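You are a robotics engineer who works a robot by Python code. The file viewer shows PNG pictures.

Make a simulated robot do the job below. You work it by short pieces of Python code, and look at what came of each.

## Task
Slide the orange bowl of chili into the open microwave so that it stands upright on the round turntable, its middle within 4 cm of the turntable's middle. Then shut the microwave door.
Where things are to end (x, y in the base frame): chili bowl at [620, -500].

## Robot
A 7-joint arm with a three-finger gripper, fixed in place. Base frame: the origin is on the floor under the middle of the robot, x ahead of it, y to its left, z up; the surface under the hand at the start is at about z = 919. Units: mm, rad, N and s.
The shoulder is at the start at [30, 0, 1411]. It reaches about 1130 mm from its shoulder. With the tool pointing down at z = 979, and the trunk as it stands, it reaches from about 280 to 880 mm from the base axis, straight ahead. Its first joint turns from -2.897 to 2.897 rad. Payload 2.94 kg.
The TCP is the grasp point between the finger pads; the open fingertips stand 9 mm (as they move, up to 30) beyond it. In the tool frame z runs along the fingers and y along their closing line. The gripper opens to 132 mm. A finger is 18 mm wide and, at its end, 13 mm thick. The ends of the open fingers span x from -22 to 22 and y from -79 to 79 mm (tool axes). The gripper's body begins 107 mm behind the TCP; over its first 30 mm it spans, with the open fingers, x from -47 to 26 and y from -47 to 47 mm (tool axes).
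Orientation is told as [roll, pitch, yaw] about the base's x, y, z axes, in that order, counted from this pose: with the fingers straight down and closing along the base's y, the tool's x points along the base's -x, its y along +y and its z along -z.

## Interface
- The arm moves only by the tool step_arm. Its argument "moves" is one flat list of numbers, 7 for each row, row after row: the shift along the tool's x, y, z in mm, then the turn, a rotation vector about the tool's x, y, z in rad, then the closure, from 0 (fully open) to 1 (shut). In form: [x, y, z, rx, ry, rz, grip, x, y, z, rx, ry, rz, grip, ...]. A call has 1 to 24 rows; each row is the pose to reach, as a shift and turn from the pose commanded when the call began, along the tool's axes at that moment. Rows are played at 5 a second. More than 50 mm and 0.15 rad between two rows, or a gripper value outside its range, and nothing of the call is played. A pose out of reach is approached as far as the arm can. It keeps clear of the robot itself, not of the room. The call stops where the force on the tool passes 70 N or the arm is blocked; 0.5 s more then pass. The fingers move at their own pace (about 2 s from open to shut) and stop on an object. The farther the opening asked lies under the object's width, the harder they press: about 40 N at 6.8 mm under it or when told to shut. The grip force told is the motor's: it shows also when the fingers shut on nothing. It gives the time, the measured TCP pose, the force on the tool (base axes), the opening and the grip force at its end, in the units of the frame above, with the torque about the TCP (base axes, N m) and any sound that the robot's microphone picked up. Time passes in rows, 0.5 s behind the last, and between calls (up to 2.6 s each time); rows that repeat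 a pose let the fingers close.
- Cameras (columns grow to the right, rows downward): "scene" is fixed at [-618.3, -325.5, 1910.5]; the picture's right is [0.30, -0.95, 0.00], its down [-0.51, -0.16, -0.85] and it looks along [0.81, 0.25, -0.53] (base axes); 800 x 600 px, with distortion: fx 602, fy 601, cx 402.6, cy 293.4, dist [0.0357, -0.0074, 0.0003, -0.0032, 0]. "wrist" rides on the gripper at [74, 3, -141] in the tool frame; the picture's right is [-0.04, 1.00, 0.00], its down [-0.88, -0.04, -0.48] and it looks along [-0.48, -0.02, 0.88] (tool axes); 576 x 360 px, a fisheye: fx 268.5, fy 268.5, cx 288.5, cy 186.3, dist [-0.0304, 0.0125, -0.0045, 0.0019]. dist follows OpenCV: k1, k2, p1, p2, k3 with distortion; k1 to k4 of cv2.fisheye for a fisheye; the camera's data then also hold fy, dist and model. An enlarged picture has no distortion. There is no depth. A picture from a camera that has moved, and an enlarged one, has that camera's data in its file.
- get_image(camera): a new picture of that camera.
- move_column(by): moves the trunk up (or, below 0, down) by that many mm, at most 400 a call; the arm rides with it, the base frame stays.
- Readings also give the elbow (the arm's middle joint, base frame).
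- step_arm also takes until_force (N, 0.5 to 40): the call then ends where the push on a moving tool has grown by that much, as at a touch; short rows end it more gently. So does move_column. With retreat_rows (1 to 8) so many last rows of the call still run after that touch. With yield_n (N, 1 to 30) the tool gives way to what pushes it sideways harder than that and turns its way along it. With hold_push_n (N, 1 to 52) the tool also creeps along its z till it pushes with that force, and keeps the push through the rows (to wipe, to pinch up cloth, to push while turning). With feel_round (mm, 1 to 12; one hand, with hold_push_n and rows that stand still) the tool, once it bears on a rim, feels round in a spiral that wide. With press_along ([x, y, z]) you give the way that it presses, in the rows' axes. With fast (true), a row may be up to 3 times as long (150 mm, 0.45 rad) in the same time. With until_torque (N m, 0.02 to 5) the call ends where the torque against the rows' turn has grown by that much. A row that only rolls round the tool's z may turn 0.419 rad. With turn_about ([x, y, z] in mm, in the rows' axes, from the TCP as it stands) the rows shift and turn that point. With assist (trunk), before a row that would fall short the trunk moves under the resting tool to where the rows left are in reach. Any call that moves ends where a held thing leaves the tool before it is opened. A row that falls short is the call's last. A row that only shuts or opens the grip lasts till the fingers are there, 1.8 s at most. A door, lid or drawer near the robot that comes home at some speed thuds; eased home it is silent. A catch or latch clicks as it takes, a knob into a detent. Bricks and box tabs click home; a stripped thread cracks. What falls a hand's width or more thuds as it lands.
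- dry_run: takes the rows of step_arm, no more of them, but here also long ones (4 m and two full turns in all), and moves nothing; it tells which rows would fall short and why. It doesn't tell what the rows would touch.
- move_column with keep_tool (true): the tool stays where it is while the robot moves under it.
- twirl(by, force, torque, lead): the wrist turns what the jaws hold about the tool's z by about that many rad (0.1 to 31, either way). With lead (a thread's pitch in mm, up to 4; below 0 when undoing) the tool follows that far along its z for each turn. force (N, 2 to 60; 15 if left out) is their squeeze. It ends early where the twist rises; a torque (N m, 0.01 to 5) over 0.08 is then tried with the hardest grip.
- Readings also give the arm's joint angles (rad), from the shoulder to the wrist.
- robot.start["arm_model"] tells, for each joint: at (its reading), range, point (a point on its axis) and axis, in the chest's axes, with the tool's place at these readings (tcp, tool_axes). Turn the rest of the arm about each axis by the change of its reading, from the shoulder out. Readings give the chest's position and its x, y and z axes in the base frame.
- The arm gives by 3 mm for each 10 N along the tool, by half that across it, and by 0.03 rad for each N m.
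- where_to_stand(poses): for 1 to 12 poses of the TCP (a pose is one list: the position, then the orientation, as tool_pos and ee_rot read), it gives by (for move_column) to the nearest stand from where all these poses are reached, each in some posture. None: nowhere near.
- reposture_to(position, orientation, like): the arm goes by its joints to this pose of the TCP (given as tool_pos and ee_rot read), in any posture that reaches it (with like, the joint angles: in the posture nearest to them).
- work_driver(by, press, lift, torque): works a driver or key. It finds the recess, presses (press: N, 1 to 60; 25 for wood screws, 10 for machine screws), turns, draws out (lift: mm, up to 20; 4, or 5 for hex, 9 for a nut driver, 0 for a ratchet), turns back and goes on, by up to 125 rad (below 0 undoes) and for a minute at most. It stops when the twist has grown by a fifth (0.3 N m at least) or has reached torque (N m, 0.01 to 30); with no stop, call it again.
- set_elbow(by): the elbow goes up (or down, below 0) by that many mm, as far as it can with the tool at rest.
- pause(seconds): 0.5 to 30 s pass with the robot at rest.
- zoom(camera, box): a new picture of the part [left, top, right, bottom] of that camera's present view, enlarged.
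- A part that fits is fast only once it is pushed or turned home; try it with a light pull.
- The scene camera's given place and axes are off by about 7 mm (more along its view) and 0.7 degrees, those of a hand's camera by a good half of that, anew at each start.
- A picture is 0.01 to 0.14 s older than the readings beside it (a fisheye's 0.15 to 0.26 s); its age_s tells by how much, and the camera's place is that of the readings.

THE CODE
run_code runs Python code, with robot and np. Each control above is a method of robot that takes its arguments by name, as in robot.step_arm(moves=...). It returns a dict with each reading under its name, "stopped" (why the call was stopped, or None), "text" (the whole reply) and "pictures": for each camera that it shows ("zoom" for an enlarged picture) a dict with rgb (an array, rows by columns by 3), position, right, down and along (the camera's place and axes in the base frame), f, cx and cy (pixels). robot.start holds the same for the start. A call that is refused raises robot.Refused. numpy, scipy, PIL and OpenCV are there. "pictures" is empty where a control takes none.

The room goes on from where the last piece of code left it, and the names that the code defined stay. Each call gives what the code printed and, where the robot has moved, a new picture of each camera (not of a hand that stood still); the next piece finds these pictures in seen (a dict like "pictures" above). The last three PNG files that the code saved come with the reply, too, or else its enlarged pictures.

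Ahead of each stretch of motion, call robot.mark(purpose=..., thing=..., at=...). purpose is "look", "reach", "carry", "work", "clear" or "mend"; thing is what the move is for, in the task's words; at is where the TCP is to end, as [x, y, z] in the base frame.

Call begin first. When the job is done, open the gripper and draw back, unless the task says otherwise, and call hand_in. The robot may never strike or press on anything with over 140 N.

Request:
begin()

```text
The code runs in /workdir/runs/start0.
clock: 0.0
tool_pos: [454.3, -218.9, 1644.5]
ee_rot: [0.0, 0.001, 0.0]
force: [-1.3, 0.4, 1.3]
ft_torque: [0.0, -0.03, 0.01]
width: 131.9
finger_force: 0.2
joint angles: [0.48, 0.007, 0.079, 1.44, 0.0, 1.614, -0.48]
elbow: [85.9, -31.6, 1854.6]
trunk travel left (down, up): [-475.0, 65.0]
chest position: [4.2, -0.8, 1409.9]
chest axes: [[1.0, 0.0, -0.003], [0.0, 1.0, 0.0003], [0.003, -0.0003, 1.0]]
at 0 s; pictures: scene, wrist
```

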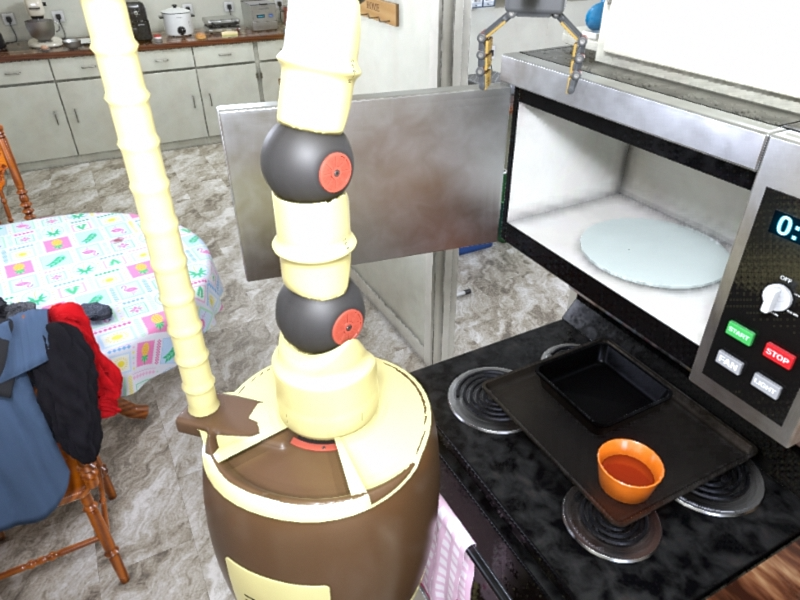

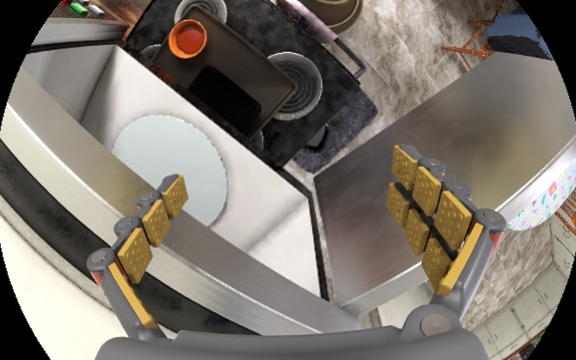

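```python
import pprint
s=robot.start
for k,v in s.items():
    if k!='pictures': print(k, v)
for c,p in s['pictures'].items():
    print(c,{k:(v if k!='rgb' else v.shape) for k,v in p.items()})
from PIL import Image
Image.fromarray(s['pictures']['scene']['rgb']).resize((1600,1200),Image.LANCZOS).save('scene.png')
Image.fromarray(s['pictures']['wrist']['rgb']).resize((1728,1080),Image.LANCZOS).save('wrist.png')
```

```text
stopped None
text clock: 0.0
tool_pos: [454.3, -218.9, 1644.5]
ee_rot: [0.0, 0.001, 0.0]
force: [-1.3, 0.4, 1.3]
ft_torque: [0.0, -0.03, 0.01]
width: 131.9
finger_force: 0.2
joint angles: [0.48, 0.007, 0.079, 1.44, 0.0, 1.614, -0.48]
elbow: [85.9, -31.6, 1854.6]
trunk travel left (down, up): [-475.0, 65.0]
chest position: [4.2, -0.8, 1409.9]
chest axes: [[1.0, 0.0, -0.003], [0.0, 1.0, 0.0003], [0.003, -0.0003, 1.0]]
clock 0.0
tool_pos [454.3, -218.9, 1644.5]
ee_rot [0.0, 0.001, 0.0]
force [-1.3, 0.4, 1.3]
ft_torque [0.0, -0.03, 0.01]
width 131.9
finger_force 0.2
joint angles [0.48, 0.007, 0.079, 1.44, 0.0, 1.614, -0.48]
elbow [85.9, -31.6, 1854.6]
trunk travel left (down, up) [-475.0, 65.0]
chest position [4.2, -0.8, 1409.9]
chest axes [[1.0, 0.0, -0.003], [0.0, 1.0, 0.0003], [0.003, -0.0003, 1.0]]
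arm_model {'at': [0.47979, 0.00698, 0.07906, 1.4392, 0.00087, 1.61478, -0.47979], 'range': [[-2.86234, 2.86234], [-1.46608, 2.05949], [-0.45379, 1.65806], [0.03491, 2.56563], [-2.86234, 2.86234], [-2.00713, 2.00713], [-3.00197, 3.00197]], 'point': [[26.3, 0.4, -176.8], [25.7, 0.5, 1.2], [26.4, -0.1, 224.8], [79.5, -28.0, 444.1], [194.8, -88.1, 492.1], [443.5, -217.5, 505.7], [443.8, -217.5, 435.7]], 'axis': [[0.003, -0.0003, -1.0], [0.4616, 0.8871, 0.0011], [0.4616, 0.8871, 0.0011], [0.4616, 0.8871, 0.0011], [0.886, -0.4611, 0.0485], [0.4615, 0.8871, 0.0019], [0.005, -0.0004, -1.0]], 'slides': [False, False, False, False, False, False, False], 'tcp': [444.8, -217.6, 237.7], 'tool_axes': [[-1.0, 0.0, -0.005], [0.0, 1.0, -0.0004], [0.005, -0.0004, -1.0]]}
scene {'position': array([-618.3, -325.5, 1910.5]), 'right': array([ 0.2969, -0.9549,  0.    ]), 'down': array([-0.5068, -0.1576, -0.8476]), 'along': array([ 0.8093,  0.2517, -0.5307]), 'f': 602.0, 'cx': 402.6, 'cy': 293.4, 'fy': 601.0, 'dist': array([ 0.0357, -0.0074,  0.0003, -0.0032,  0.    ]), 'model': 'radial', 'age_s': 0.021, 'rgb': (600, 800, 3)}
wrist {'position': array([ 380.4, -215.8, 1784.3]), 'right': array([4.47e-02, 9.99e-01, 2.00e-04]), 'down': array([ 0.8798, -0.0395,  0.4737]), 'along': array([ 0.4732, -0.0209, -0.8807]), 'f': 268.5, 'cx': 288.5, 'cy': 186.3, 'fy': 268.5, 'dist': array([-0.0304,  0.0125, -0.0045,  0.0019]), 'model': 'fisheye', 'age_s': 0.188, 'rgb': (360, 576, 3)}
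at 0 s; pictures: scene.png, wrist.png
```

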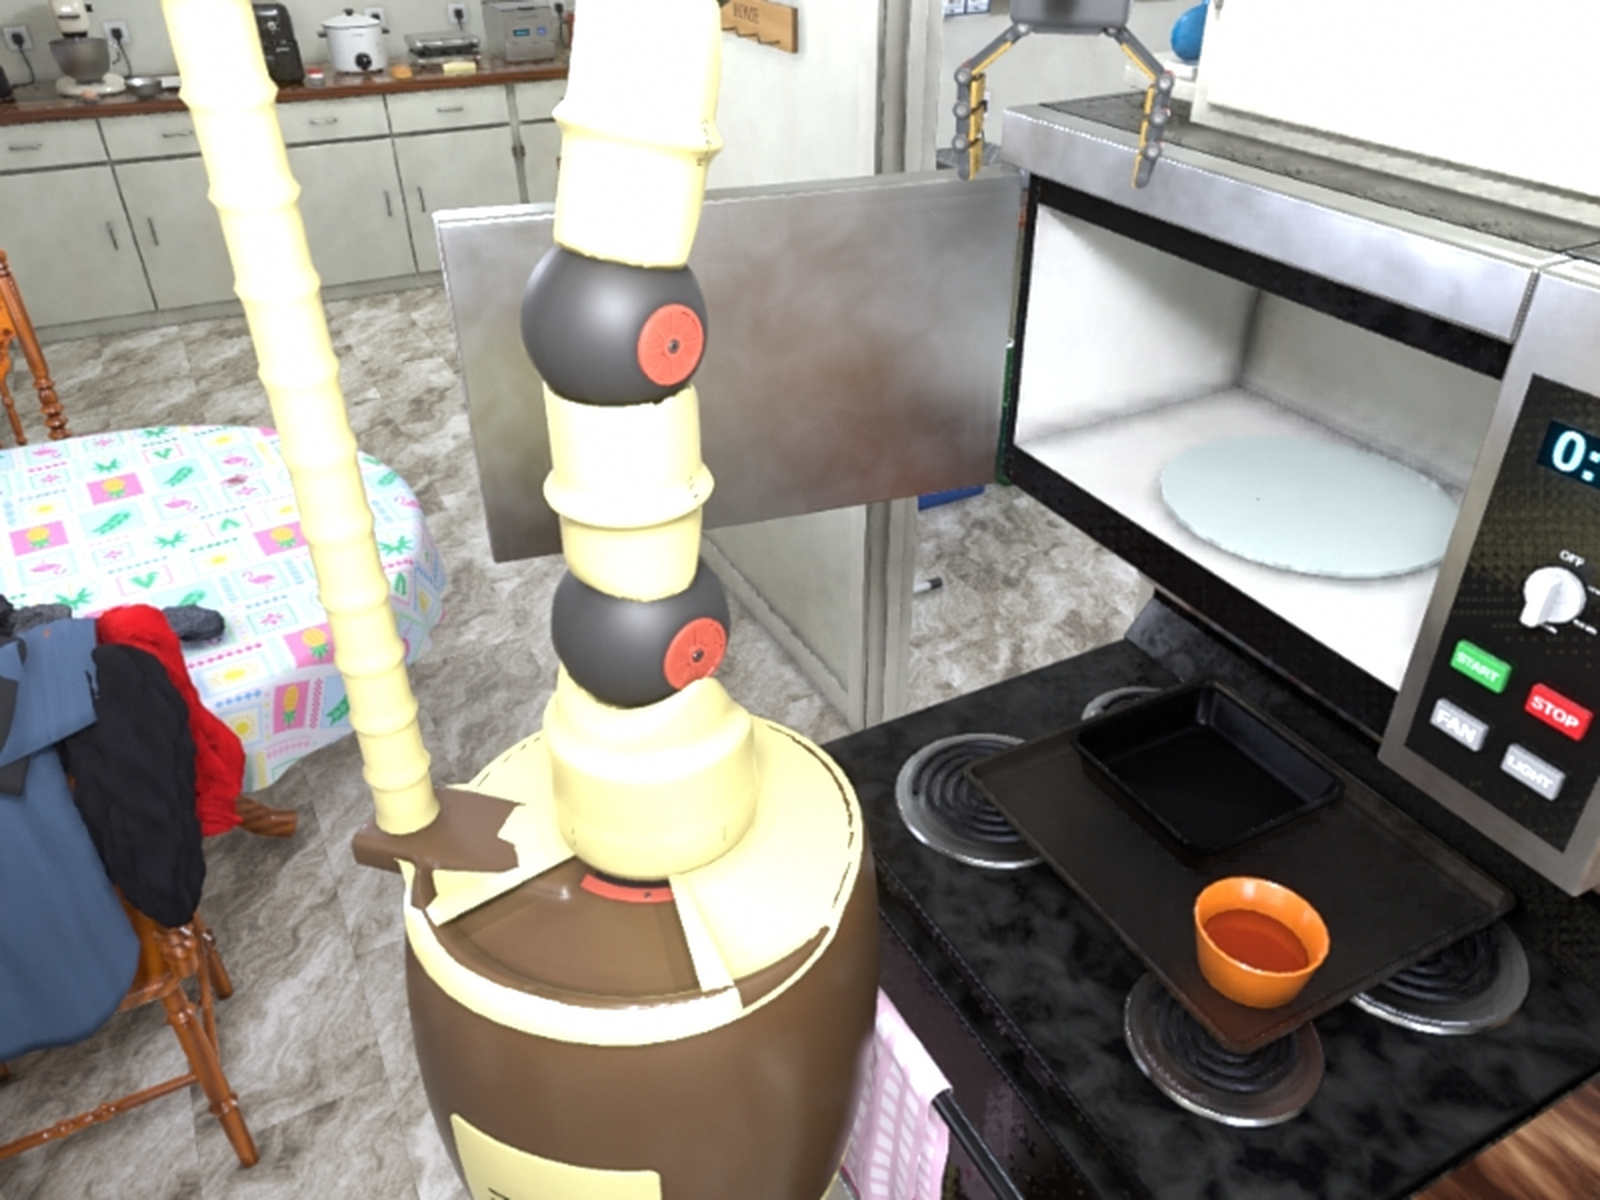

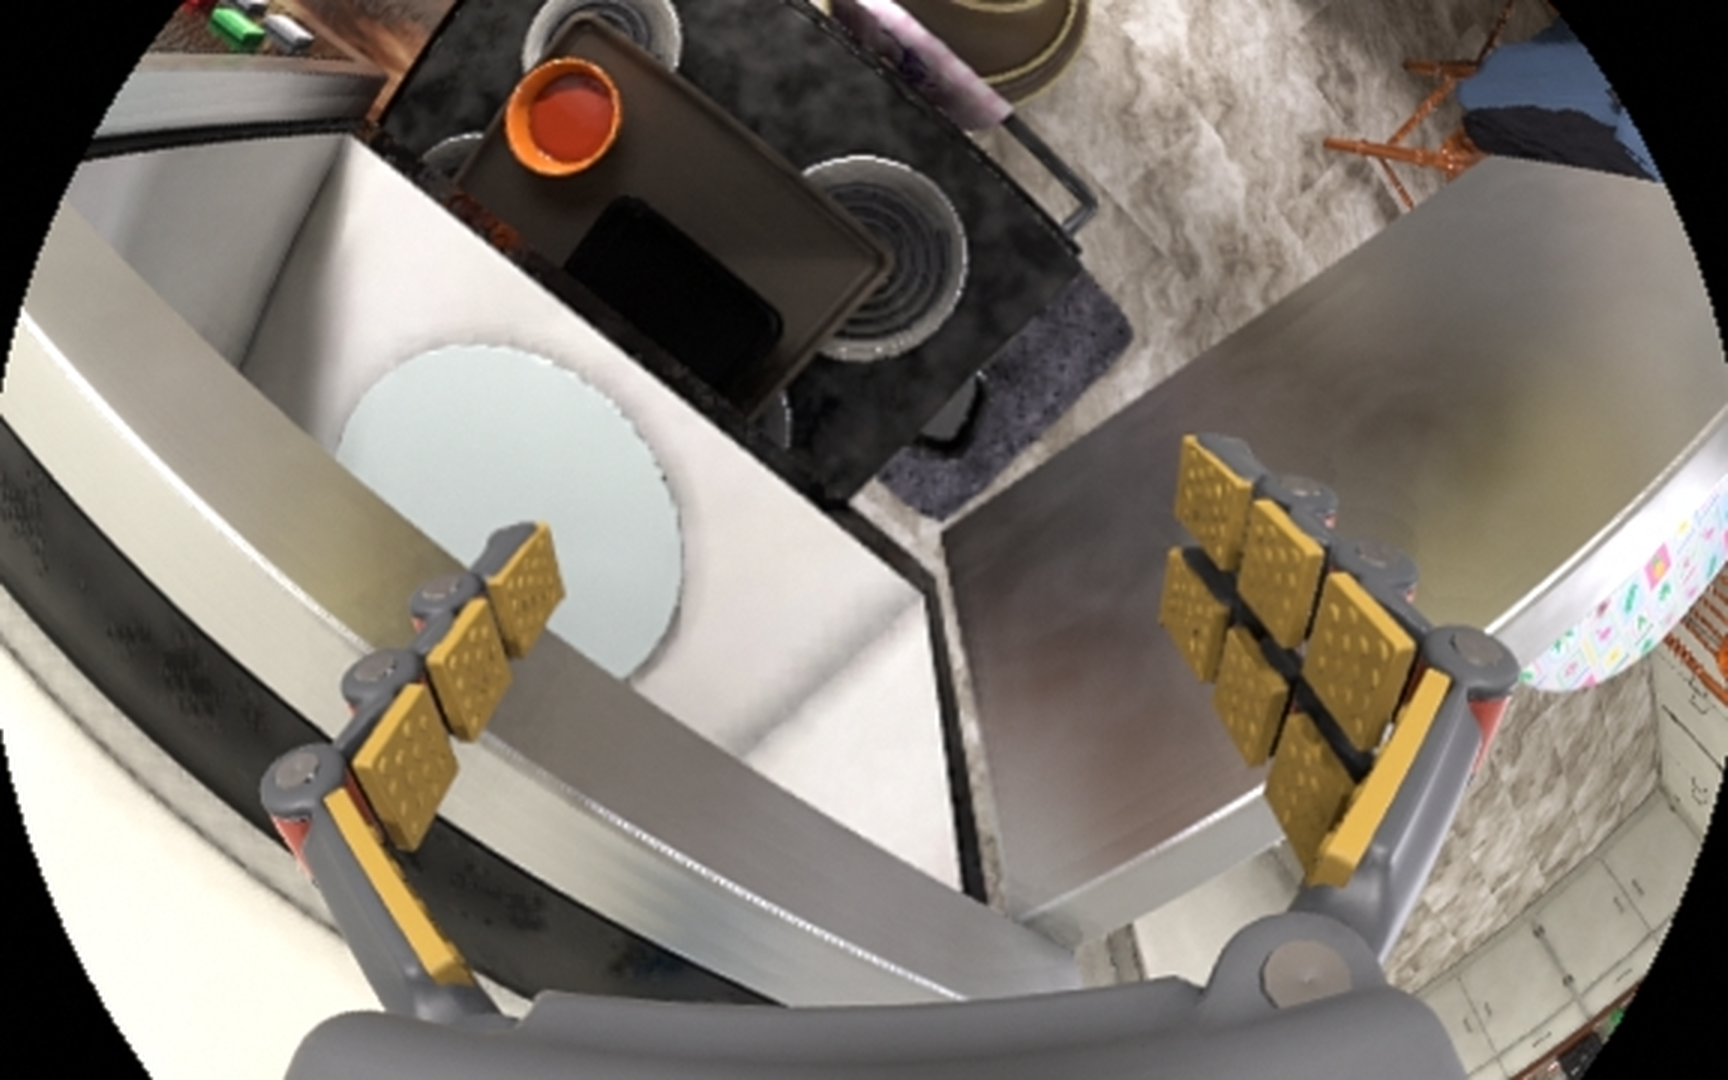

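```python
import cv2
from scipy.spatial.transform import Rotation as Rot
np.set_printoptions(precision=3,suppress=True,linewidth=160)
def ray(p,u,v):
    model=p.get('model',None); fy=p.get('fy',p['f'])
    K=np.array([[p['f'],0,p['cx']],[0,fy,p['cy']],[0,0,1.]])
    pt=np.array([[[u,v]]],float)
    if model=='fisheye':
        xd=(u-p['cx'])/p['f']; yd=(v-p['cy'])/fy; td=np.hypot(xd,yd); k=p['dist']; t=td
        for _ in range(30):
            f=t*(1+k[0]*t**2+k[1]*t**4+k[2]*t**6+k[3]*t**8)-td
            df=1+3*k[0]*t**2+5*k[1]*t**4+7*k[2]*t**6+9*k[3]*t**8
            t-=f/df
        c=np.array([np.sin(t)*xd/max(td,1e-9),np.sin(t)*yd/max(td,1e-9),np.cos(t)])
    elif model=='radial':
        x,y=cv2.undistortPoints(pt,K,np.array(p['dist']))[0,0]; c=np.array([x,y,1.])
    else:
        c=np.array([(u-p['cx'])/p['f'],(v-p['cy'])/fy,1.])
    d=c[0]*np.array(p['right'])+c[1]*np.array(p['down'])+c[2]*np.array(p['along'])
    return np.array(p['position'],float),d/np.linalg.norm(d)
def proj(p,X):
    X=np.atleast_2d(np.array(X,float))-np.array(p['position'])
    c=np.stack([X@np.array(p['right']),X@np.array(p['down']),X@np.array(p['along'])],1)
    model=p.get('model',None); fy=p.get('fy',p['f'])
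    if model=='fisheye':
        r=np.hypot(c[:,0],c[:,1]); t=np.arctan2(r,c[:,2]); k=p['dist']
        td=t*(1+k[0]*t**2+k[1]*t**4+k[2]*t**6+k[3]*t**8)
        x=td*c[:,0]/r; y=td*c[:,1]/r
    else:
        x=c[:,0]/c[:,2]; y=c[:,1]/c[:,2]
        if model=='radial':
            k1,k2,p1,p2,k3=p['dist']; r2=x*x+y*y; s=1+k1*r2+k2*r2**2+k3*r2**3
            x,y=x*s+2*p1*x*y+p2*(r2+2*x*x), y*s+p1*(r2+2*y*y)+2*p2*x*y
    return np.stack([p['f']*x+p['cx'],fy*y+p['cy']],1)
def tri(*rays):
    A=np.zeros((3,3));b=np.zeros(3)
    for o,d in rays:
        M=np.eye(3)-np.outer(d,d);A+=M;b+=M@o
    X=np.linalg.solve(A,b)
    return X,[round(float(np.linalg.norm((np.eye(3)-np.outer(d,d))@(X-o))),1) for o,d in rays]
def atz(r,z):
    o,d=r; return o+d*(z-o[2])/d[2]
S0=s['pictures']['scene'];W0=s['pictures']['wrist']
Z={}
def zm(name,cam,box):
    r=robot.zoom(camera=cam,box=box); p=r['pictures']['zoom']; Z[name]=p
    Image.fromarray(p['rgb']).save(name+'.png')
    print(name,p['rgb'].shape,{k:v for k,v in p.items() if k!='rgb'})
    return p
zm('sb','scene',[570,410,700,530]);zm('wb','wrist',[150,0,230,70]);zm('sm','scene',[480,30,800,450]);
```

```text
sb (602, 800, 3) {'position': array([-618.3, -325.5, 1910.5]), 'right': array([ 0.297, -0.955,  0.   ]), 'down': array([-0.507, -0.158, -0.848]), 'along': array([ 0.809,  0.252, -0.531]), 'f': 3030.6, 'cx': -765.2, 'cy': -584.0, 'age_s': 0.021}
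wb (576, 576, 3) {'position': array([ 380.4, -215.8, 1784.3]), 'right': array([0.045, 0.999, 0.   ]), 'down': array([ 0.88 , -0.04 ,  0.474]), 'along': array([ 0.473, -0.021, -0.881]), 'f': 1160.3, 'cx': 844.6, 'cy': 1125.9, 'age_s': 0.188}
sm (602, 800, 3) {'position': array([-618.3, -325.5, 1910.5]), 'right': array([ 0.297, -0.955,  0.   ]), 'down': array([-0.507, -0.158, -0.848]), 'along': array([ 0.809,  0.252, -0.531]), 'f': 864.7, 'cx': 212.9, 'cy': 376.7, 'age_s': 0.021}
at 0 s; pictures: sb.png, wb.png, sm.png
```

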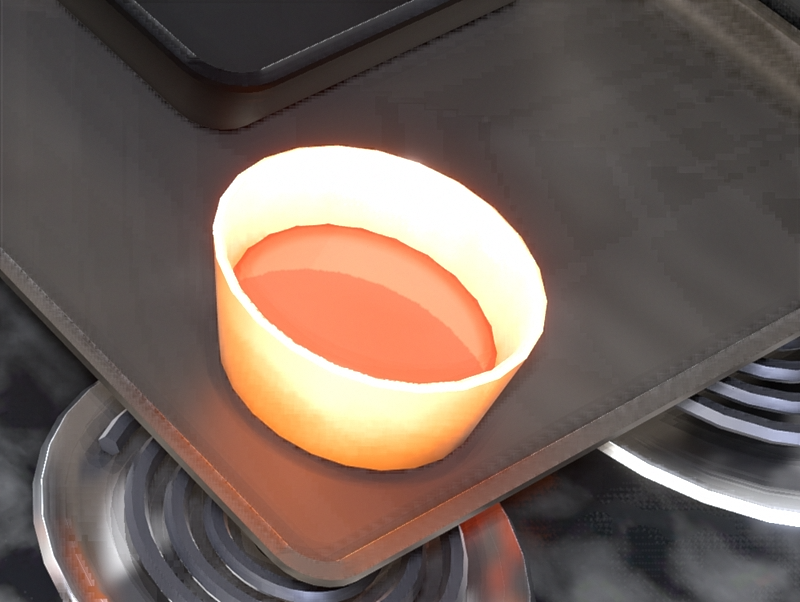

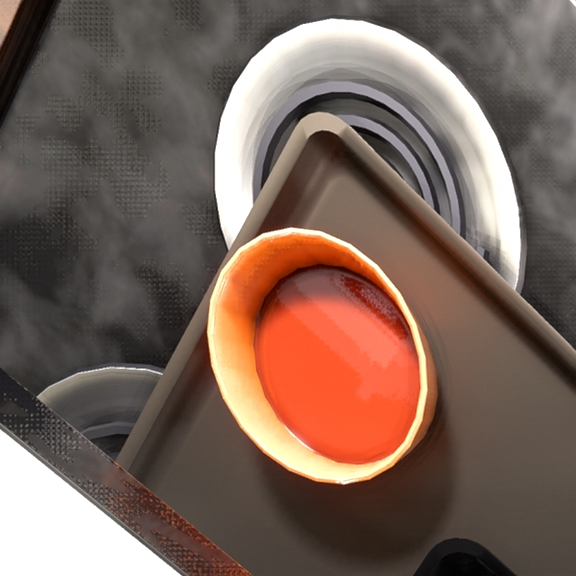

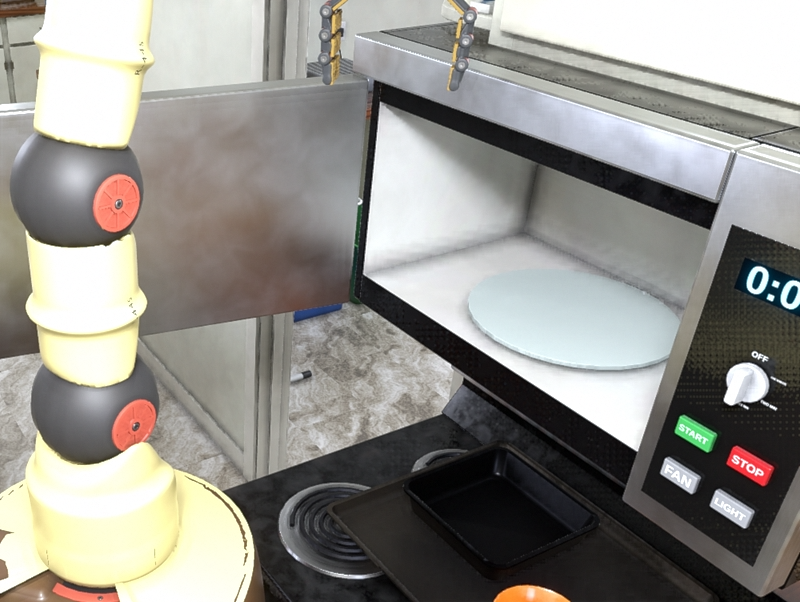

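```python
from scipy.optimize import least_squares
def rs(u,v): return ray(S0,(u+.5)/2-.5,(v+.5)/2-.5)
def rw(u,v): return ray(W0,(u+.5)/3-.5,(v+.5)/3-.5)
print('cav FL',tri(rs(1015,445),rw(922,592)))
print('door bot hinge',tri(rs(995,483),rw(942,535)))
print('door top hinge',tri(rs(1020,178),rw(1010,917)))
print('door bot far',tri(rs(495,562),rw(1485,157)))
print('tray c1',tri(rs(968,770),rw(890,265)))
print('tray c2',tri(ray(Z['sb'],330,580),ray(Z['wb'],322,113)))
def fitcirc(obs,x0):
    def f(x):
        return [np.linalg.norm(atz(r,x[2])[:2]-x[:2])-x[3] for r in obs]
    r=least_squares(f,x0); return r.x,np.abs(r.fun).max()
sbp=[(213,232),(222,195),(255,162),(300,148),(335,146),(400,156),(450,177),(500,212),(535,258),(547,300),(540,338),(505,372),(460,388),(410,391),(350,379),(290,348),(245,305),(222,268)]
wbp=[(208,325),(215,280),(235,250),(265,232),(295,228),(335,238),(375,264),(408,305),(425,355),(428,400),(415,440),(385,472),(345,484),(305,477),(262,450),(230,410),(213,365)]
ob=[ray(Z['sb'],*p) for p in sbp]+[ray(Z['wb'],*p) for p in wbp]
print('rim',fitcirc(ob,[300,-550,1000,55]))
tp=[(468,302),(478,283),(510,272),(550,269),(600,275),(650,293),(675,313),(665,360),(630,366),(590,366),(540,357),(500,340),(476,320)]
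tw=[(335,455),(360,400),(410,358),(470,344),(540,358),(600,395),(650,450),(680,520),(680,590),(660,645),(630,678)]
print('tt',fitcirc([ray(Z['sm'],*p) for p in tp]+[rw(*p) for p in tw],[620,-500,1300,150]))
# finger check
print(proj(S0,[[454.3,-218.9+66,1635.5],[454.3,-218.9-66,1635.5]])*2+.5)
zm('s1','scene',[480,30,580,130]);zm('s2','scene',[470,180,570,280]);zm('s3','scene',[660,100,800,260])
```

```text
cav FL (array([ 658.897, -185.678, 1313.969]), [4.8, 4.8])
door bot hinge (array([ 636.997, -169.155, 1273.008]), [4.2, 4.2])
door top hinge (array([ 606.234, -171.273, 1622.267]), [6.1, 6.1])
door bot far (array([ 324.641,  298.158, 1250.706]), [14.2, 14.2])
tray c1 (array([ 483.56 , -190.515,  970.334]), [6.2, 6.2])
tray c2 (array([ 180.501, -494.437,  962.428]), [1.5, 1.5])
rim (array([ 297.936, -505.712, 1008.692,   61.109]), np.float64(2.2808172170935066))
tt (array([ 611.56 , -496.934, 1316.981,  150.043]), np.float64(7.9086995214646265))
[[ 980.712  202.259]
 [1135.117  213.989]]
s1 (602, 800, 3) {'position': array([-618.3, -325.5, 1910.5]), 'right': array([ 0.297, -0.955,  0.   ]), 'down': array([-0.507, -0.158, -0.848]), 'along': array([ 0.809,  0.252, -0.531]), 'f': 3652.6, 'cx': -372.1, 'cy': 1591.4, 'age_s': 0.021}
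s2 (602, 800, 3) {'position': array([-618.3, -325.5, 1910.5]), 'right': array([ 0.297, -0.955,  0.   ]), 'down': array([-0.507, -0.158, -0.848]), 'along': array([ 0.809,  0.252, -0.531]), 'f': 3616.8, 'cx': -305.5, 'cy': 682.1, 'age_s': 0.021}
s3 (602, 800, 3) {'position': array([-618.3, -325.5, 1910.5]), 'right': array([ 0.297, -0.955,  0.   ]), 'down': array([-0.507, -0.158, -0.848]), 'along': array([ 0.809,  0.252, -0.531]), 'f': 2273.3, 'cx': -743.5, 'cy': 726.9, 'age_s': 0.021}
at 0 s; pictures: s1.png, s2.png, s3.png
```

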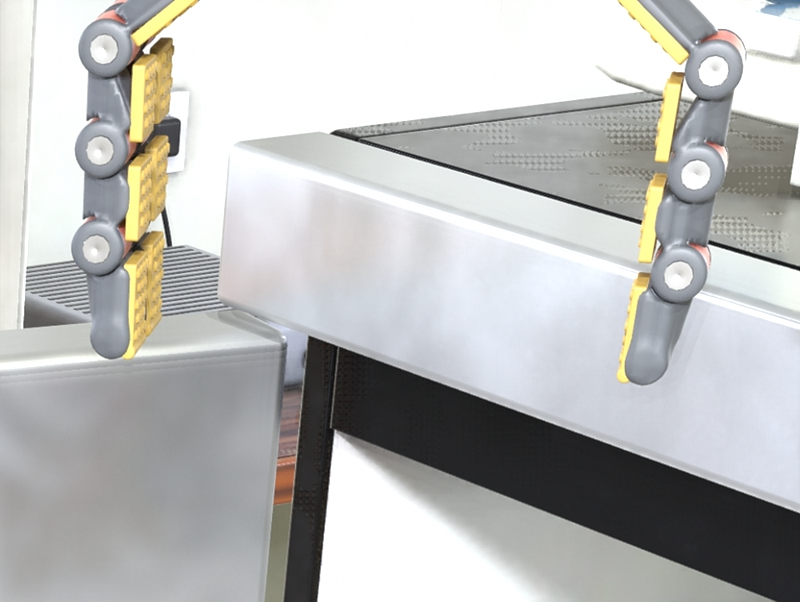

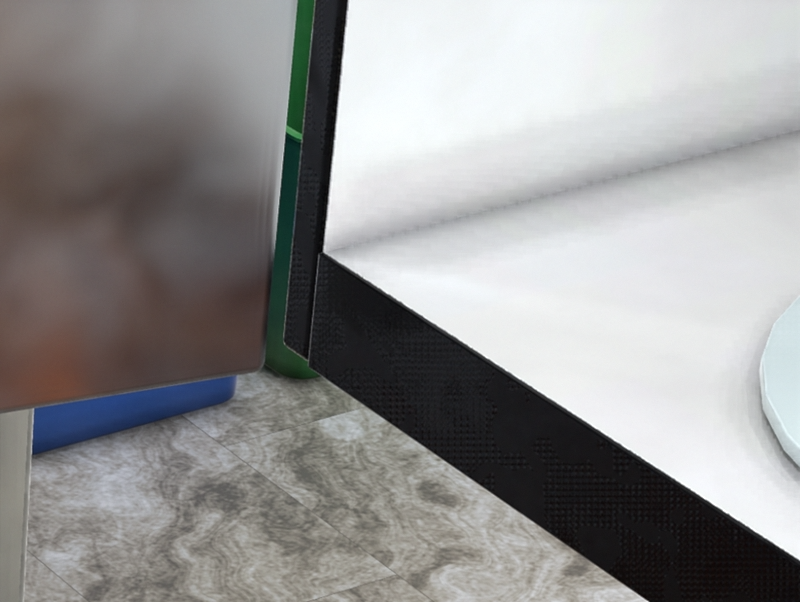

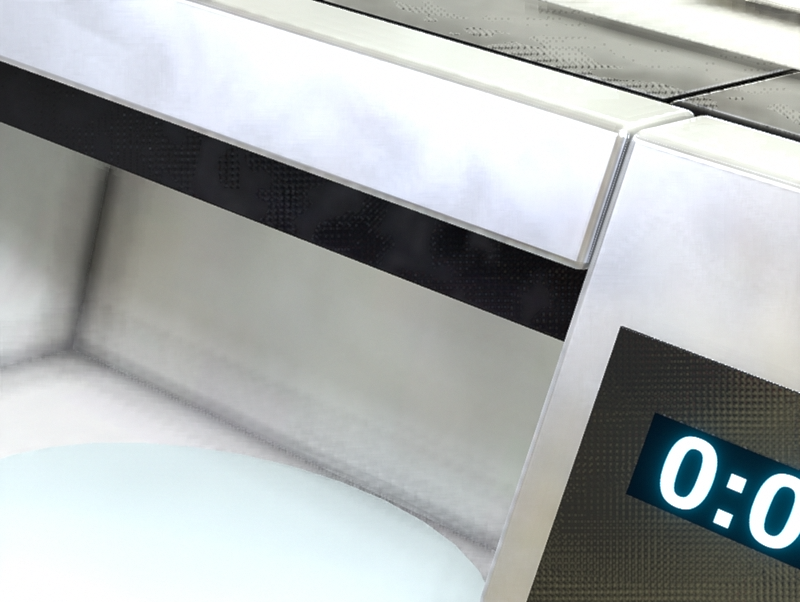

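```python
zm('w1','wrist',[270,150,370,250]);zm('w2','wrist',[290,250,400,345]);zm('w3','wrist',[10,0,140,110])
```

```text
w1 (576, 576, 3) {'position': array([ 380.4, -215.8, 1784.3]), 'right': array([0.045, 0.999, 0.   ]), 'down': array([ 0.88 , -0.04 ,  0.474]), 'along': array([ 0.473, -0.021, -0.881]), 'f': 1470.6, 'cx': 103.5, 'cy': 207.2, 'age_s': 0.188}
w2 (576, 576, 3) {'position': array([ 380.4, -215.8, 1784.3]), 'right': array([0.045, 0.999, 0.   ]), 'down': array([ 0.88 , -0.04 ,  0.474]), 'along': array([ 0.473, -0.021, -0.881]), 'f': 1127.6, 'cx': -6.3, 'cy': -263.2, 'age_s': 0.188}
w3 (576, 576, 3) {'position': array([ 380.4, -215.8, 1784.3]), 'right': array([0.045, 0.999, 0.   ]), 'down': array([ 0.88 , -0.04 ,  0.474]), 'along': array([ 0.473, -0.021, -0.881]), 'f': 317.8, 'cx': 681.4, 'cy': 681.4, 'age_s': 0.188}
at 0 s; pictures: w1.png, w2.png, w3.png
```

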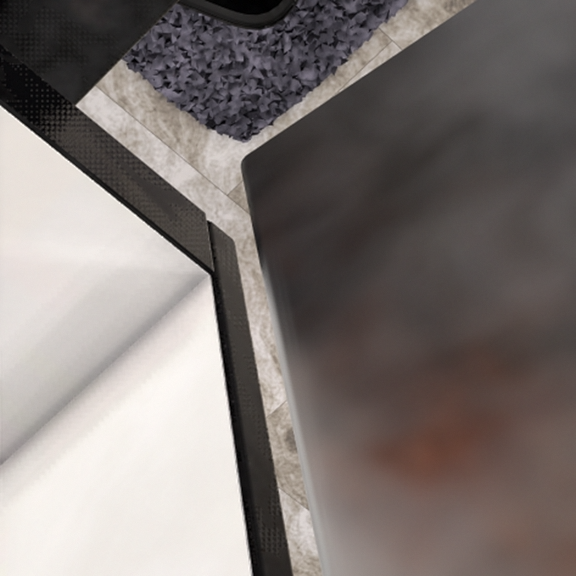

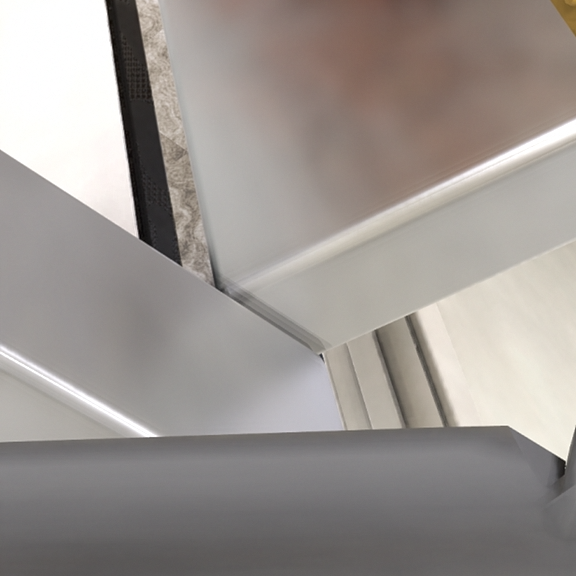

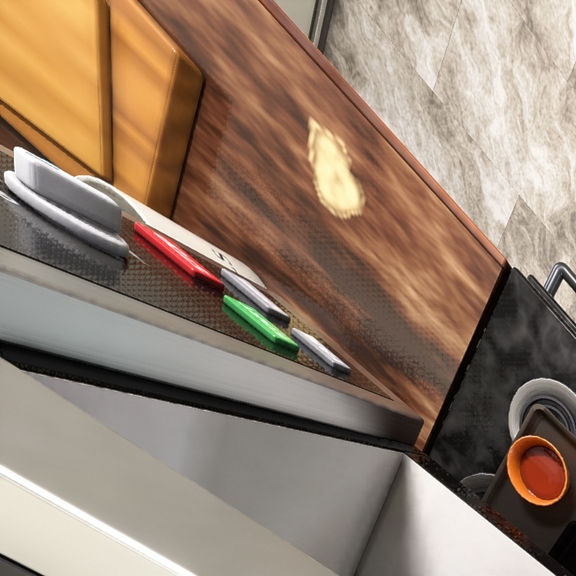

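```python
zm('s4','scene',[190,90,330,300]);zm('s5','scene',[260,110,400,370]);zm('w4','wrist',[440,20,576,240])
```

```text
s4 (602, 800, 3) {'position': array([-618.3, -325.5, 1910.5]), 'right': array([ 0.297, -0.955,  0.   ]), 'down': array([-0.507, -0.158, -0.848]), 'along': array([ 0.809,  0.252, -0.531]), 'f': 1730.0, 'cx': 806.5, 'cy': 582.5, 'age_s': 0.021}
s5 (602, 800, 3) {'position': array([-618.3, -325.5, 1910.5]), 'right': array([ 0.297, -0.955,  0.   ]), 'down': array([-0.507, -0.158, -0.848]), 'along': array([ 0.809,  0.252, -0.531]), 'f': 1393.7, 'cx': 567.1, 'cy': 424.0, 'age_s': 0.021}
w4 (576, 576, 3) {'position': array([ 380.4, -215.8, 1784.3]), 'right': array([0.045, 0.999, 0.   ]), 'down': array([ 0.88 , -0.04 ,  0.474]), 'along': array([ 0.473, -0.021, -0.881]), 'f': 228.7, 'cx': 85.3, 'cy': 490.4, 'age_s': 0.188}
at 0 s; pictures: s4.png, s5.png, w4.png
```

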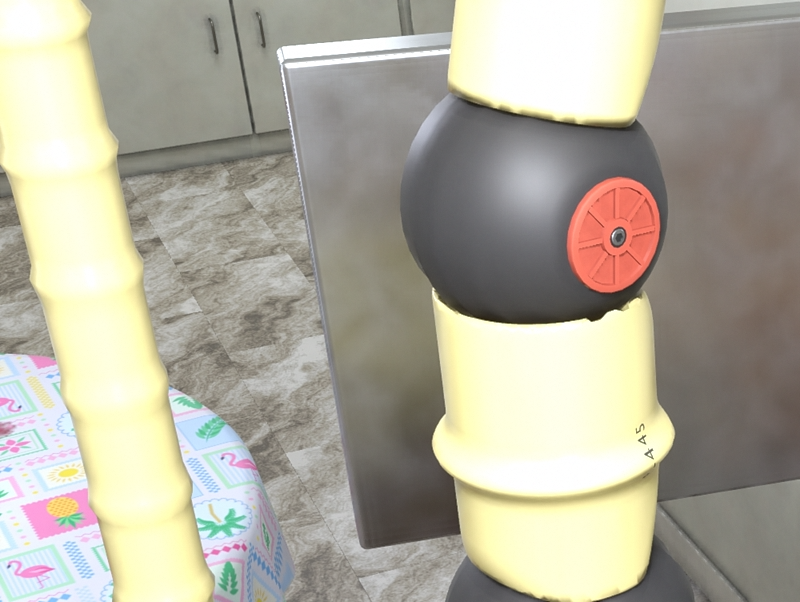

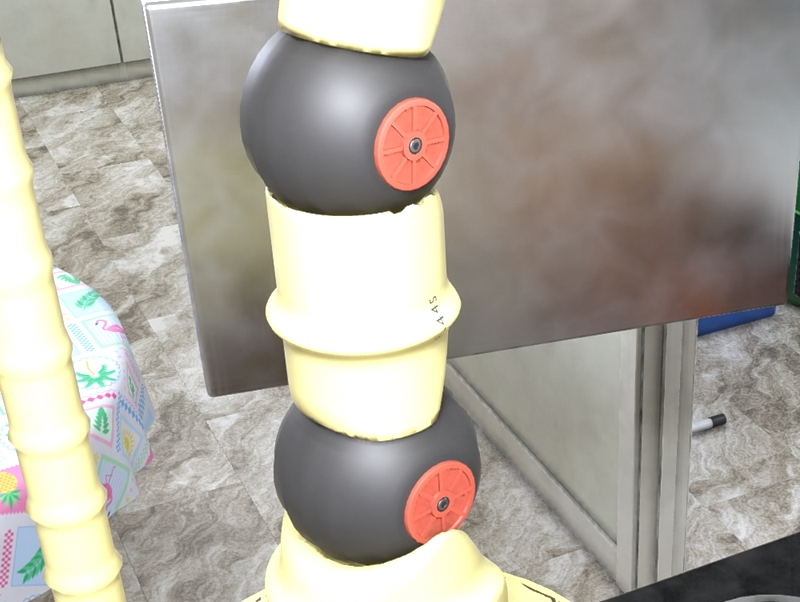

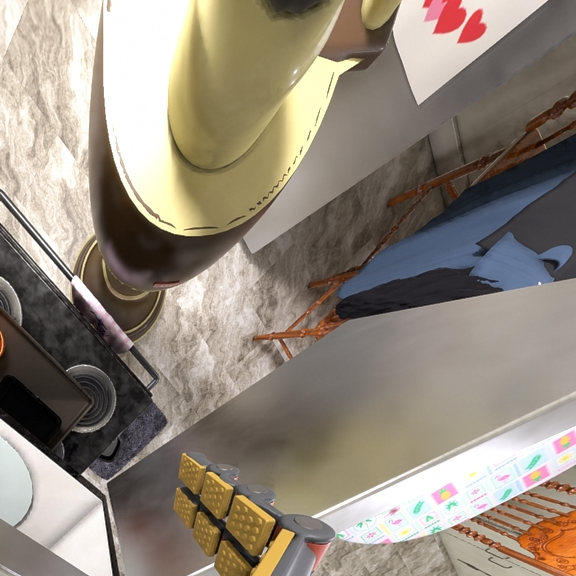

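```python
zm('s6','scene',[440,320,800,590]);zm('w5','wrist',[90,90,250,250]);zm('w6','wrist',[200,0,400,170])
```

```text
s6 (602, 800, 3) {'position': array([-618.3, -325.5, 1910.5]), 'right': array([ 0.297, -0.955,  0.   ]), 'down': array([-0.507, -0.158, -0.848]), 'along': array([ 0.809,  0.252, -0.531]), 'f': 1349.2, 'cx': -84.0, 'cy': -59.0, 'age_s': 0.021}
w5 (576, 576, 3) {'position': array([ 380.4, -215.8, 1784.3]), 'right': array([0.045, 0.999, 0.   ]), 'down': array([ 0.88 , -0.04 ,  0.474]), 'along': array([ 0.473, -0.021, -0.881]), 'f': 678.1, 'cx': 673.8, 'cy': 347.1, 'age_s': 0.188}
w6 (576, 576, 3) {'position': array([ 380.4, -215.8, 1784.3]), 'right': array([0.045, 0.999, 0.   ]), 'down': array([ 0.88 , -0.04 ,  0.474]), 'along': array([ 0.473, -0.021, -0.881]), 'f': 590.2, 'cx': 250.0, 'cy': 578.0, 'age_s': 0.188}
at 0 s; pictures: s6.png, w5.png, w6.png
```

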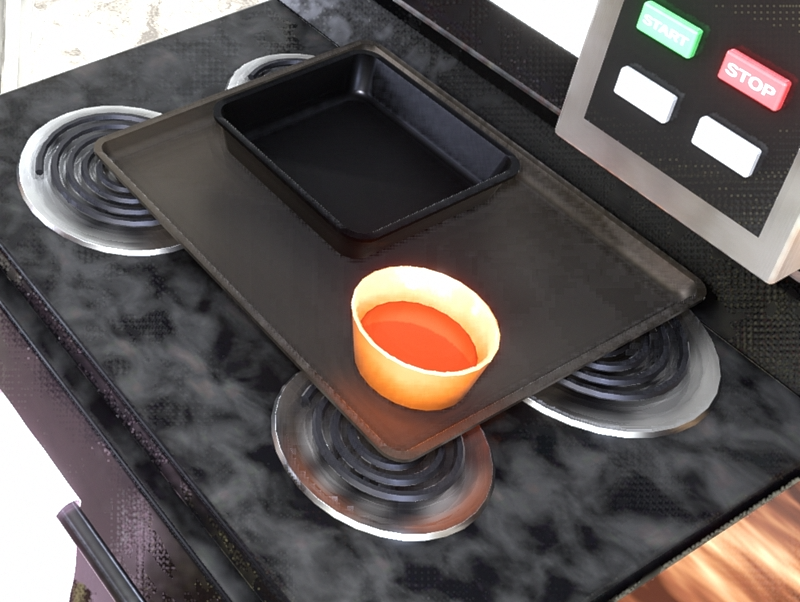

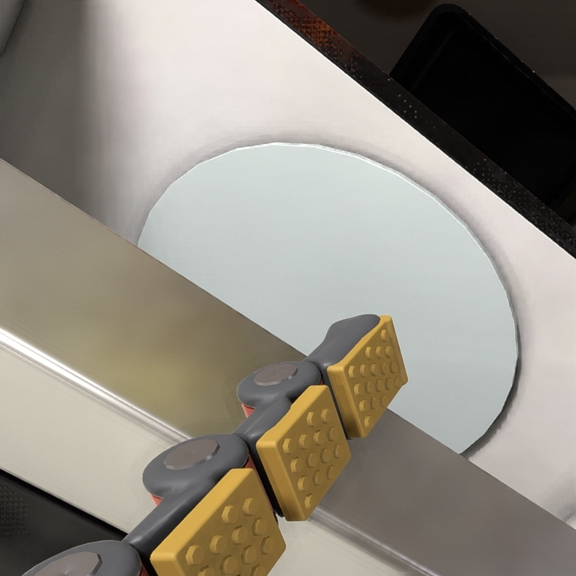

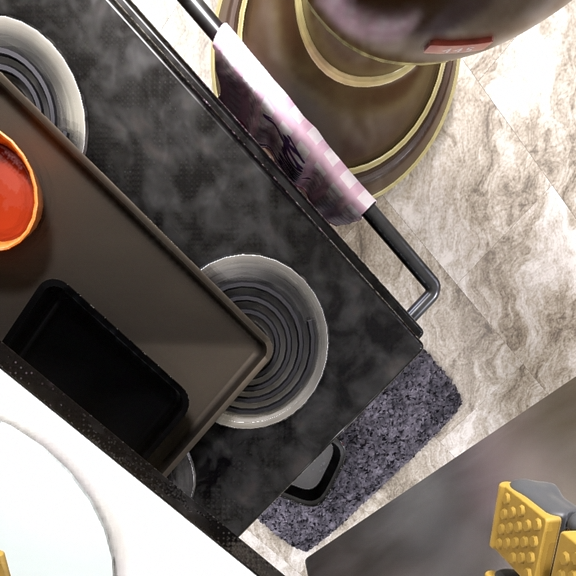

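```python
def chest2base(r,p): return np.array(r['chest position'])+np.array(p)@np.array(r['chest axes'])
AM=s['arm_model']
J2=chest2base(s,AM['point'][1]);J3=chest2base(s,AM['point'][2]);AX=np.array(AM['axis'][1])@np.array(s['chest axes'])
print(J2,J3,chest2base(s,AM['tcp']))
def cor(p,dp,dr):
    q=dict(p);R=Rot.from_rotvec(dr).as_matrix()
    q['position']=np.array(p['position'])+dp
    for k in('right','down','along'): q[k]=R@np.array(p[k])
    return q
init=dict(psi=0.87,a=190,l=260,r=-260,zf=1305,zc=1560,b=-190,zb=1260,zt=1670,zs=1615,ap=230,lo=280,pl=-265,pr=-450,
 hx=630,hy=-168,da=2.15,dw=550,dzb=1265,dzt=1610,dth=35,tr=150,tz=1315,tx=620,ty=-500,bx=298,by=-506,bz=1008,br=61,hub=60,
 c1x=483,c1y=-190,c2x=180,c2y=-494,cz=960,u1x=470,u1y=-170,u2x=200,u2y=-480,ur=100,uz=925,bbz=950,bbr=50)
names=list(init)
def model(x):
    P=dict(zip(names,x[12:]))
    e=np.array([np.cos(P['psi']),np.sin(P['psi']),0]); n=np.array([-e[1],e[0],0]); T=np.array([620,-500,0.]); zz=np.array([0,0,1.])
    M=lambda a,l,z:T+a*n+l*e+z*zz
    return P,e,n,M
def resid(x,verbose=False):
    P,e,n,M=model(x); zz=np.array([0,0,1.]); out=[];lab=[]
    C={}
    def cam(k):
        if k not in C: C[k]=cor(Z[k],x[0:3],x[3:6]) if k[0]=='s' else cor(Z[k],x[6:9],x[9:12])
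        return C[k]
    def pt(k,u,v,X,sg=1):
        o,d=ray(cam(k),u,v); w=X-o; w=w/np.linalg.norm(w); c=np.cross(d,w)*1000/sg
        out.extend(c);lab.extend([(k,u,v)]*3)
    def ln(k,u,v,X,D,sg=1):
        o,d=ray(cam(k),u,v); m=np.cross(X-o,D); m/=np.linalg.norm(m); out.append(m@d*1000/sg);lab.append((k,u,v))
    def ci(k,u,v,cx,cy,z,r,sg=1):
        X=atz(ray(cam(k),u,v),z); out.append((np.hypot(X[0]-cx,X[1]-cy)-r)/sg);lab.append((k,u,v))
    a,l,r,zf,zc,b,zb,zt,zs,ap,lo,pl,pr=[P[k] for k in 'a l r zf zc b zb zt zs ap lo pl pr'.split()]
    pt('s2',324,252,M(a,l,zf));pt('s1',335,430,M(a,l,zc));pt('s3',73,348,M(b,l,zf),2);ln('s3',110,168,M(b,l,zf),zz,2)
    for q in [('s2',800,560),('s6',580,57),('s6',490,0),('w1',0,105),('w5',258,0),('w5',576,258)]: ln(*q,M(a,l,zf),e,1.5)
    for q in [('s1',800,597),('s3',0,122),('s3',565,341)]: ln(*q,M(a,l,zc),e)
    pt('s2',285,342,M(a,lo,zb),3);pt('w1',234,238,M(a,lo,zb),3)
    pt('s1',232,147,M(ap,lo,zt),3);pt('s1',219,300,M(ap,lo,zs),3);pt('s3',622,133,M(ap,pl,zt),3);pt('s3',582,268,M(ap,pl,zs),3)
    pt('s6',557,132,M(ap,pl,zb),3);pt('s6',773,283,M(ap,pr,zb),3);pt('w3',421,418,M(ap,pl,zb),4)
    pt('w1',212,275,M(a,l,zf));pt('w3',403,453,M(a,r,zf),2)
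    ln('w1',250,576,M(a,l,zf),zz,2);ln('w2',140,240,M(a,l,zf),zz,2);ln('w3',20,370,M(a,r,zf),zz,3)
    for q in [('w2',0,152),('w2',320,353),('w5',0,158),('w5',576,520)]: ln(*q,M(ap,l,zs),e,5)
    H=np.array([P['hx'],P['hy'],0]);dd=np.array([np.cos(P['da']),np.sin(P['da']),0]);dn=np.array([dd[1],-dd[0],0])
    pt('s2',265,370,H+zz*P['dzb'],2);pt('w1',242,160,H+zz*P['dzb'],2);pt('s1',286,338,H+zz*P['dzt'],2);pt('w2',220,290,H+zz*P['dzt'],10)
    F=H+dd*P['dw']
    pt('s4',283,60,F+zz*P['dzt'],2);pt('s4',361,548,F+zz*P['dzb'],2);pt('w4',340,320,F+zz*P['dzb'],5);ln('w4',576,280,F,zz,5);ln('w1',470,0,H+zz*P['dzb'],dd,2)
    pt('s4',278,46,F+zz*P['dzt']+dn*P['dth'],2);ln('w2',576,240,H+zz*P['dzt']+dn*P['dth'],dd,4)
    for q in tp: ci('sm',*q,P['tx'],P['ty'],P['tz'],P['tr'],4)
    for q in [(138,243),(160,196),(210,158),(275,143),(340,150),(410,180),(470,230),(505,285),(520,350),(503,410),(465,452)]: ci('w5',*q,P['tx'],P['ty'],P['tz'],P['tr'],1.5)
    for q in sbp: ci('sb',*q,P['bx'],P['by'],P['bz'],P['br'],1.5)
    for q in wbp: ci('wb',*q,P['bx'],P['by'],P['bz'],P['br'],1.5)
    for q in [(222,370),(240,405),(280,438),(330,460),(385,470),(430,464),(460,447)]: ci('sb',*q,P['bx'],P['by'],P['bbz'],P['bbr'],1.5)
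    pt('s6',95,147,np.array([P['c1x'],P['c1y'],P['cz']]),4);pt('w6',270,352,np.array([P['c1x'],P['c1y'],P['cz']]),4)
    pt('sb',330,578,np.array([P['c2x'],P['c2y'],P['cz']]),4);pt('wb',322,113,np.array([P['c2x'],P['c2y'],P['cz']]),4)
    for q in [(19,175),(35,135),(70,112),(115,106),(155,112),(35,220),(80,245),(130,255),(175,249)]: ci('s6',*q,P['u1x'],P['u1y'],P['uz'],P['ur'],2)
    for q in [(205,267),(245,254),(290,268),(320,305),(328,345),(315,390),(285,418),(245,428),(222,424)]: ci('w6',*q,P['u1x'],P['u1y'],P['uz'],P['ur'],2)
    for q in [(273,420),(285,385),(290,475),(340,520),(400,540),(450,533),(485,505),(493,470),(483,435)]: ci('s6',*q,P['u2x'],P['u2y'],P['uz'],P['ur'],2)
    for q in [(215,160),(228,100),(270,42),(335,19),(400,35),(465,95),(510,175),(525,250),(226,240)]: ci('wb',*q,P['u2x'],P['u2y'],P['uz'],P['ur'],2)
    pt('s5',415,146,J3-AX*P['hub'],3);pt('s5',443,504,J2-AX*P['hub'],3)
    pt('s5',347,125,J3,5);pt('s5',378,473,J2,5)
    pt('s1',132,358,np.array([454.3-20,-218.9+66,1635.5]),4);pt('s1',623,382,np.array([454.3-8,-218.9-66,1635.5]),4)
    pri=list(x[0:3]/6)+list(x[3:6]/0.009)+list(x[6:9]/3)+list(x[9:12]/0.006)+[(P['tx']-620)/4,(P['ty']+500)/4,(P['uz']-925)/6]
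    if verbose:
        for o_,l_ in zip(out,lab):
            if abs(o_)>2: print(l_,round(o_,1))
    return np.array(out+pri)
x0=np.array([0.]*12+list(init.values()))
sol=least_squares(resid,x0,loss='soft_l1',x_scale='jac');X=sol.x
resid(X,True)
P,e,n,M=model(X)
print(X[:12]);print({k:round(float(v),3) for k,v in P.items()});print(e,n)
```

```text
[  29.904   -0.3   1411.023] [  31.274   -0.967 1634.621] [ 449.713 -218.471 1646.2  ]
('s1', 800, 597) 2.6
('w1', 234, 238) -2.4
('w4', 340, 320) 2.8
('s6', 115, 106) 2.3
('s6', 155, 112) 2.5
('s6', 35, 220) 3.4
('s6', 273, 420) -8.6
('s6', 285, 385) -13.9
('s6', 400, 540) 2.6
('s6', 485, 505) -4.1
('s6', 493, 470) -9.0
('s6', 483, 435) -13.8
('wb', 215, 160) -4.3
('wb', 335, 19) 2.3
('wb', 465, 95) -3.6
('wb', 510, 175) -7.7
('wb', 525, 250) -11.3
('wb', 226, 240) -9.6
[  1.671  -0.289 -11.066   0.      0.01   -0.002  -1.072   2.22    0.567   0.006   0.003  -0.001]
{'psi': 0.786, 'a': 181.804, 'l': 269.734, 'r': -278.058, 'zf': 1277.726, 'zc': 1555.656, 'b': -171.723, 'zb': 1239.196, 'zt': 1648.91, 'zs': 1600.526, 'ap': 223.21, 'lo': 285.005, 'pl': -294.129, 'pr': -465.1, 'hx': 650.596, 'hy': -165.365, 'da': 2.184, 'dw': 574.98, 'dzb': 1237.915, 'dzt': 1593.153, 'dth': 37.661, 'tr': 151.505, 'tz': 1287.719, 'tx': 617.031, 'ty': -500.589, 'bx': 291.671, 'by': -507.414, 'bz': 985.886, 'br': 61.778, 'hub': 58.921, 'c1x': 485.463, 'c1y': -185.195, 'c2x': 171.768, 'c2y': -494.372, 'cz': 940.253, 'u1x': 482.178, 'u1y': -215.968, 'u2x': 239.172, 'u2y': -485.92, 'ur': 112.386, 'uz': 906.635, 'bbz': 926.644, 'bbr': 50.724}
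[0.707 0.707 0.   ] [-0.707  0.707  0.   ]
at 0 s; pictures: none, as the robot has not moved
```

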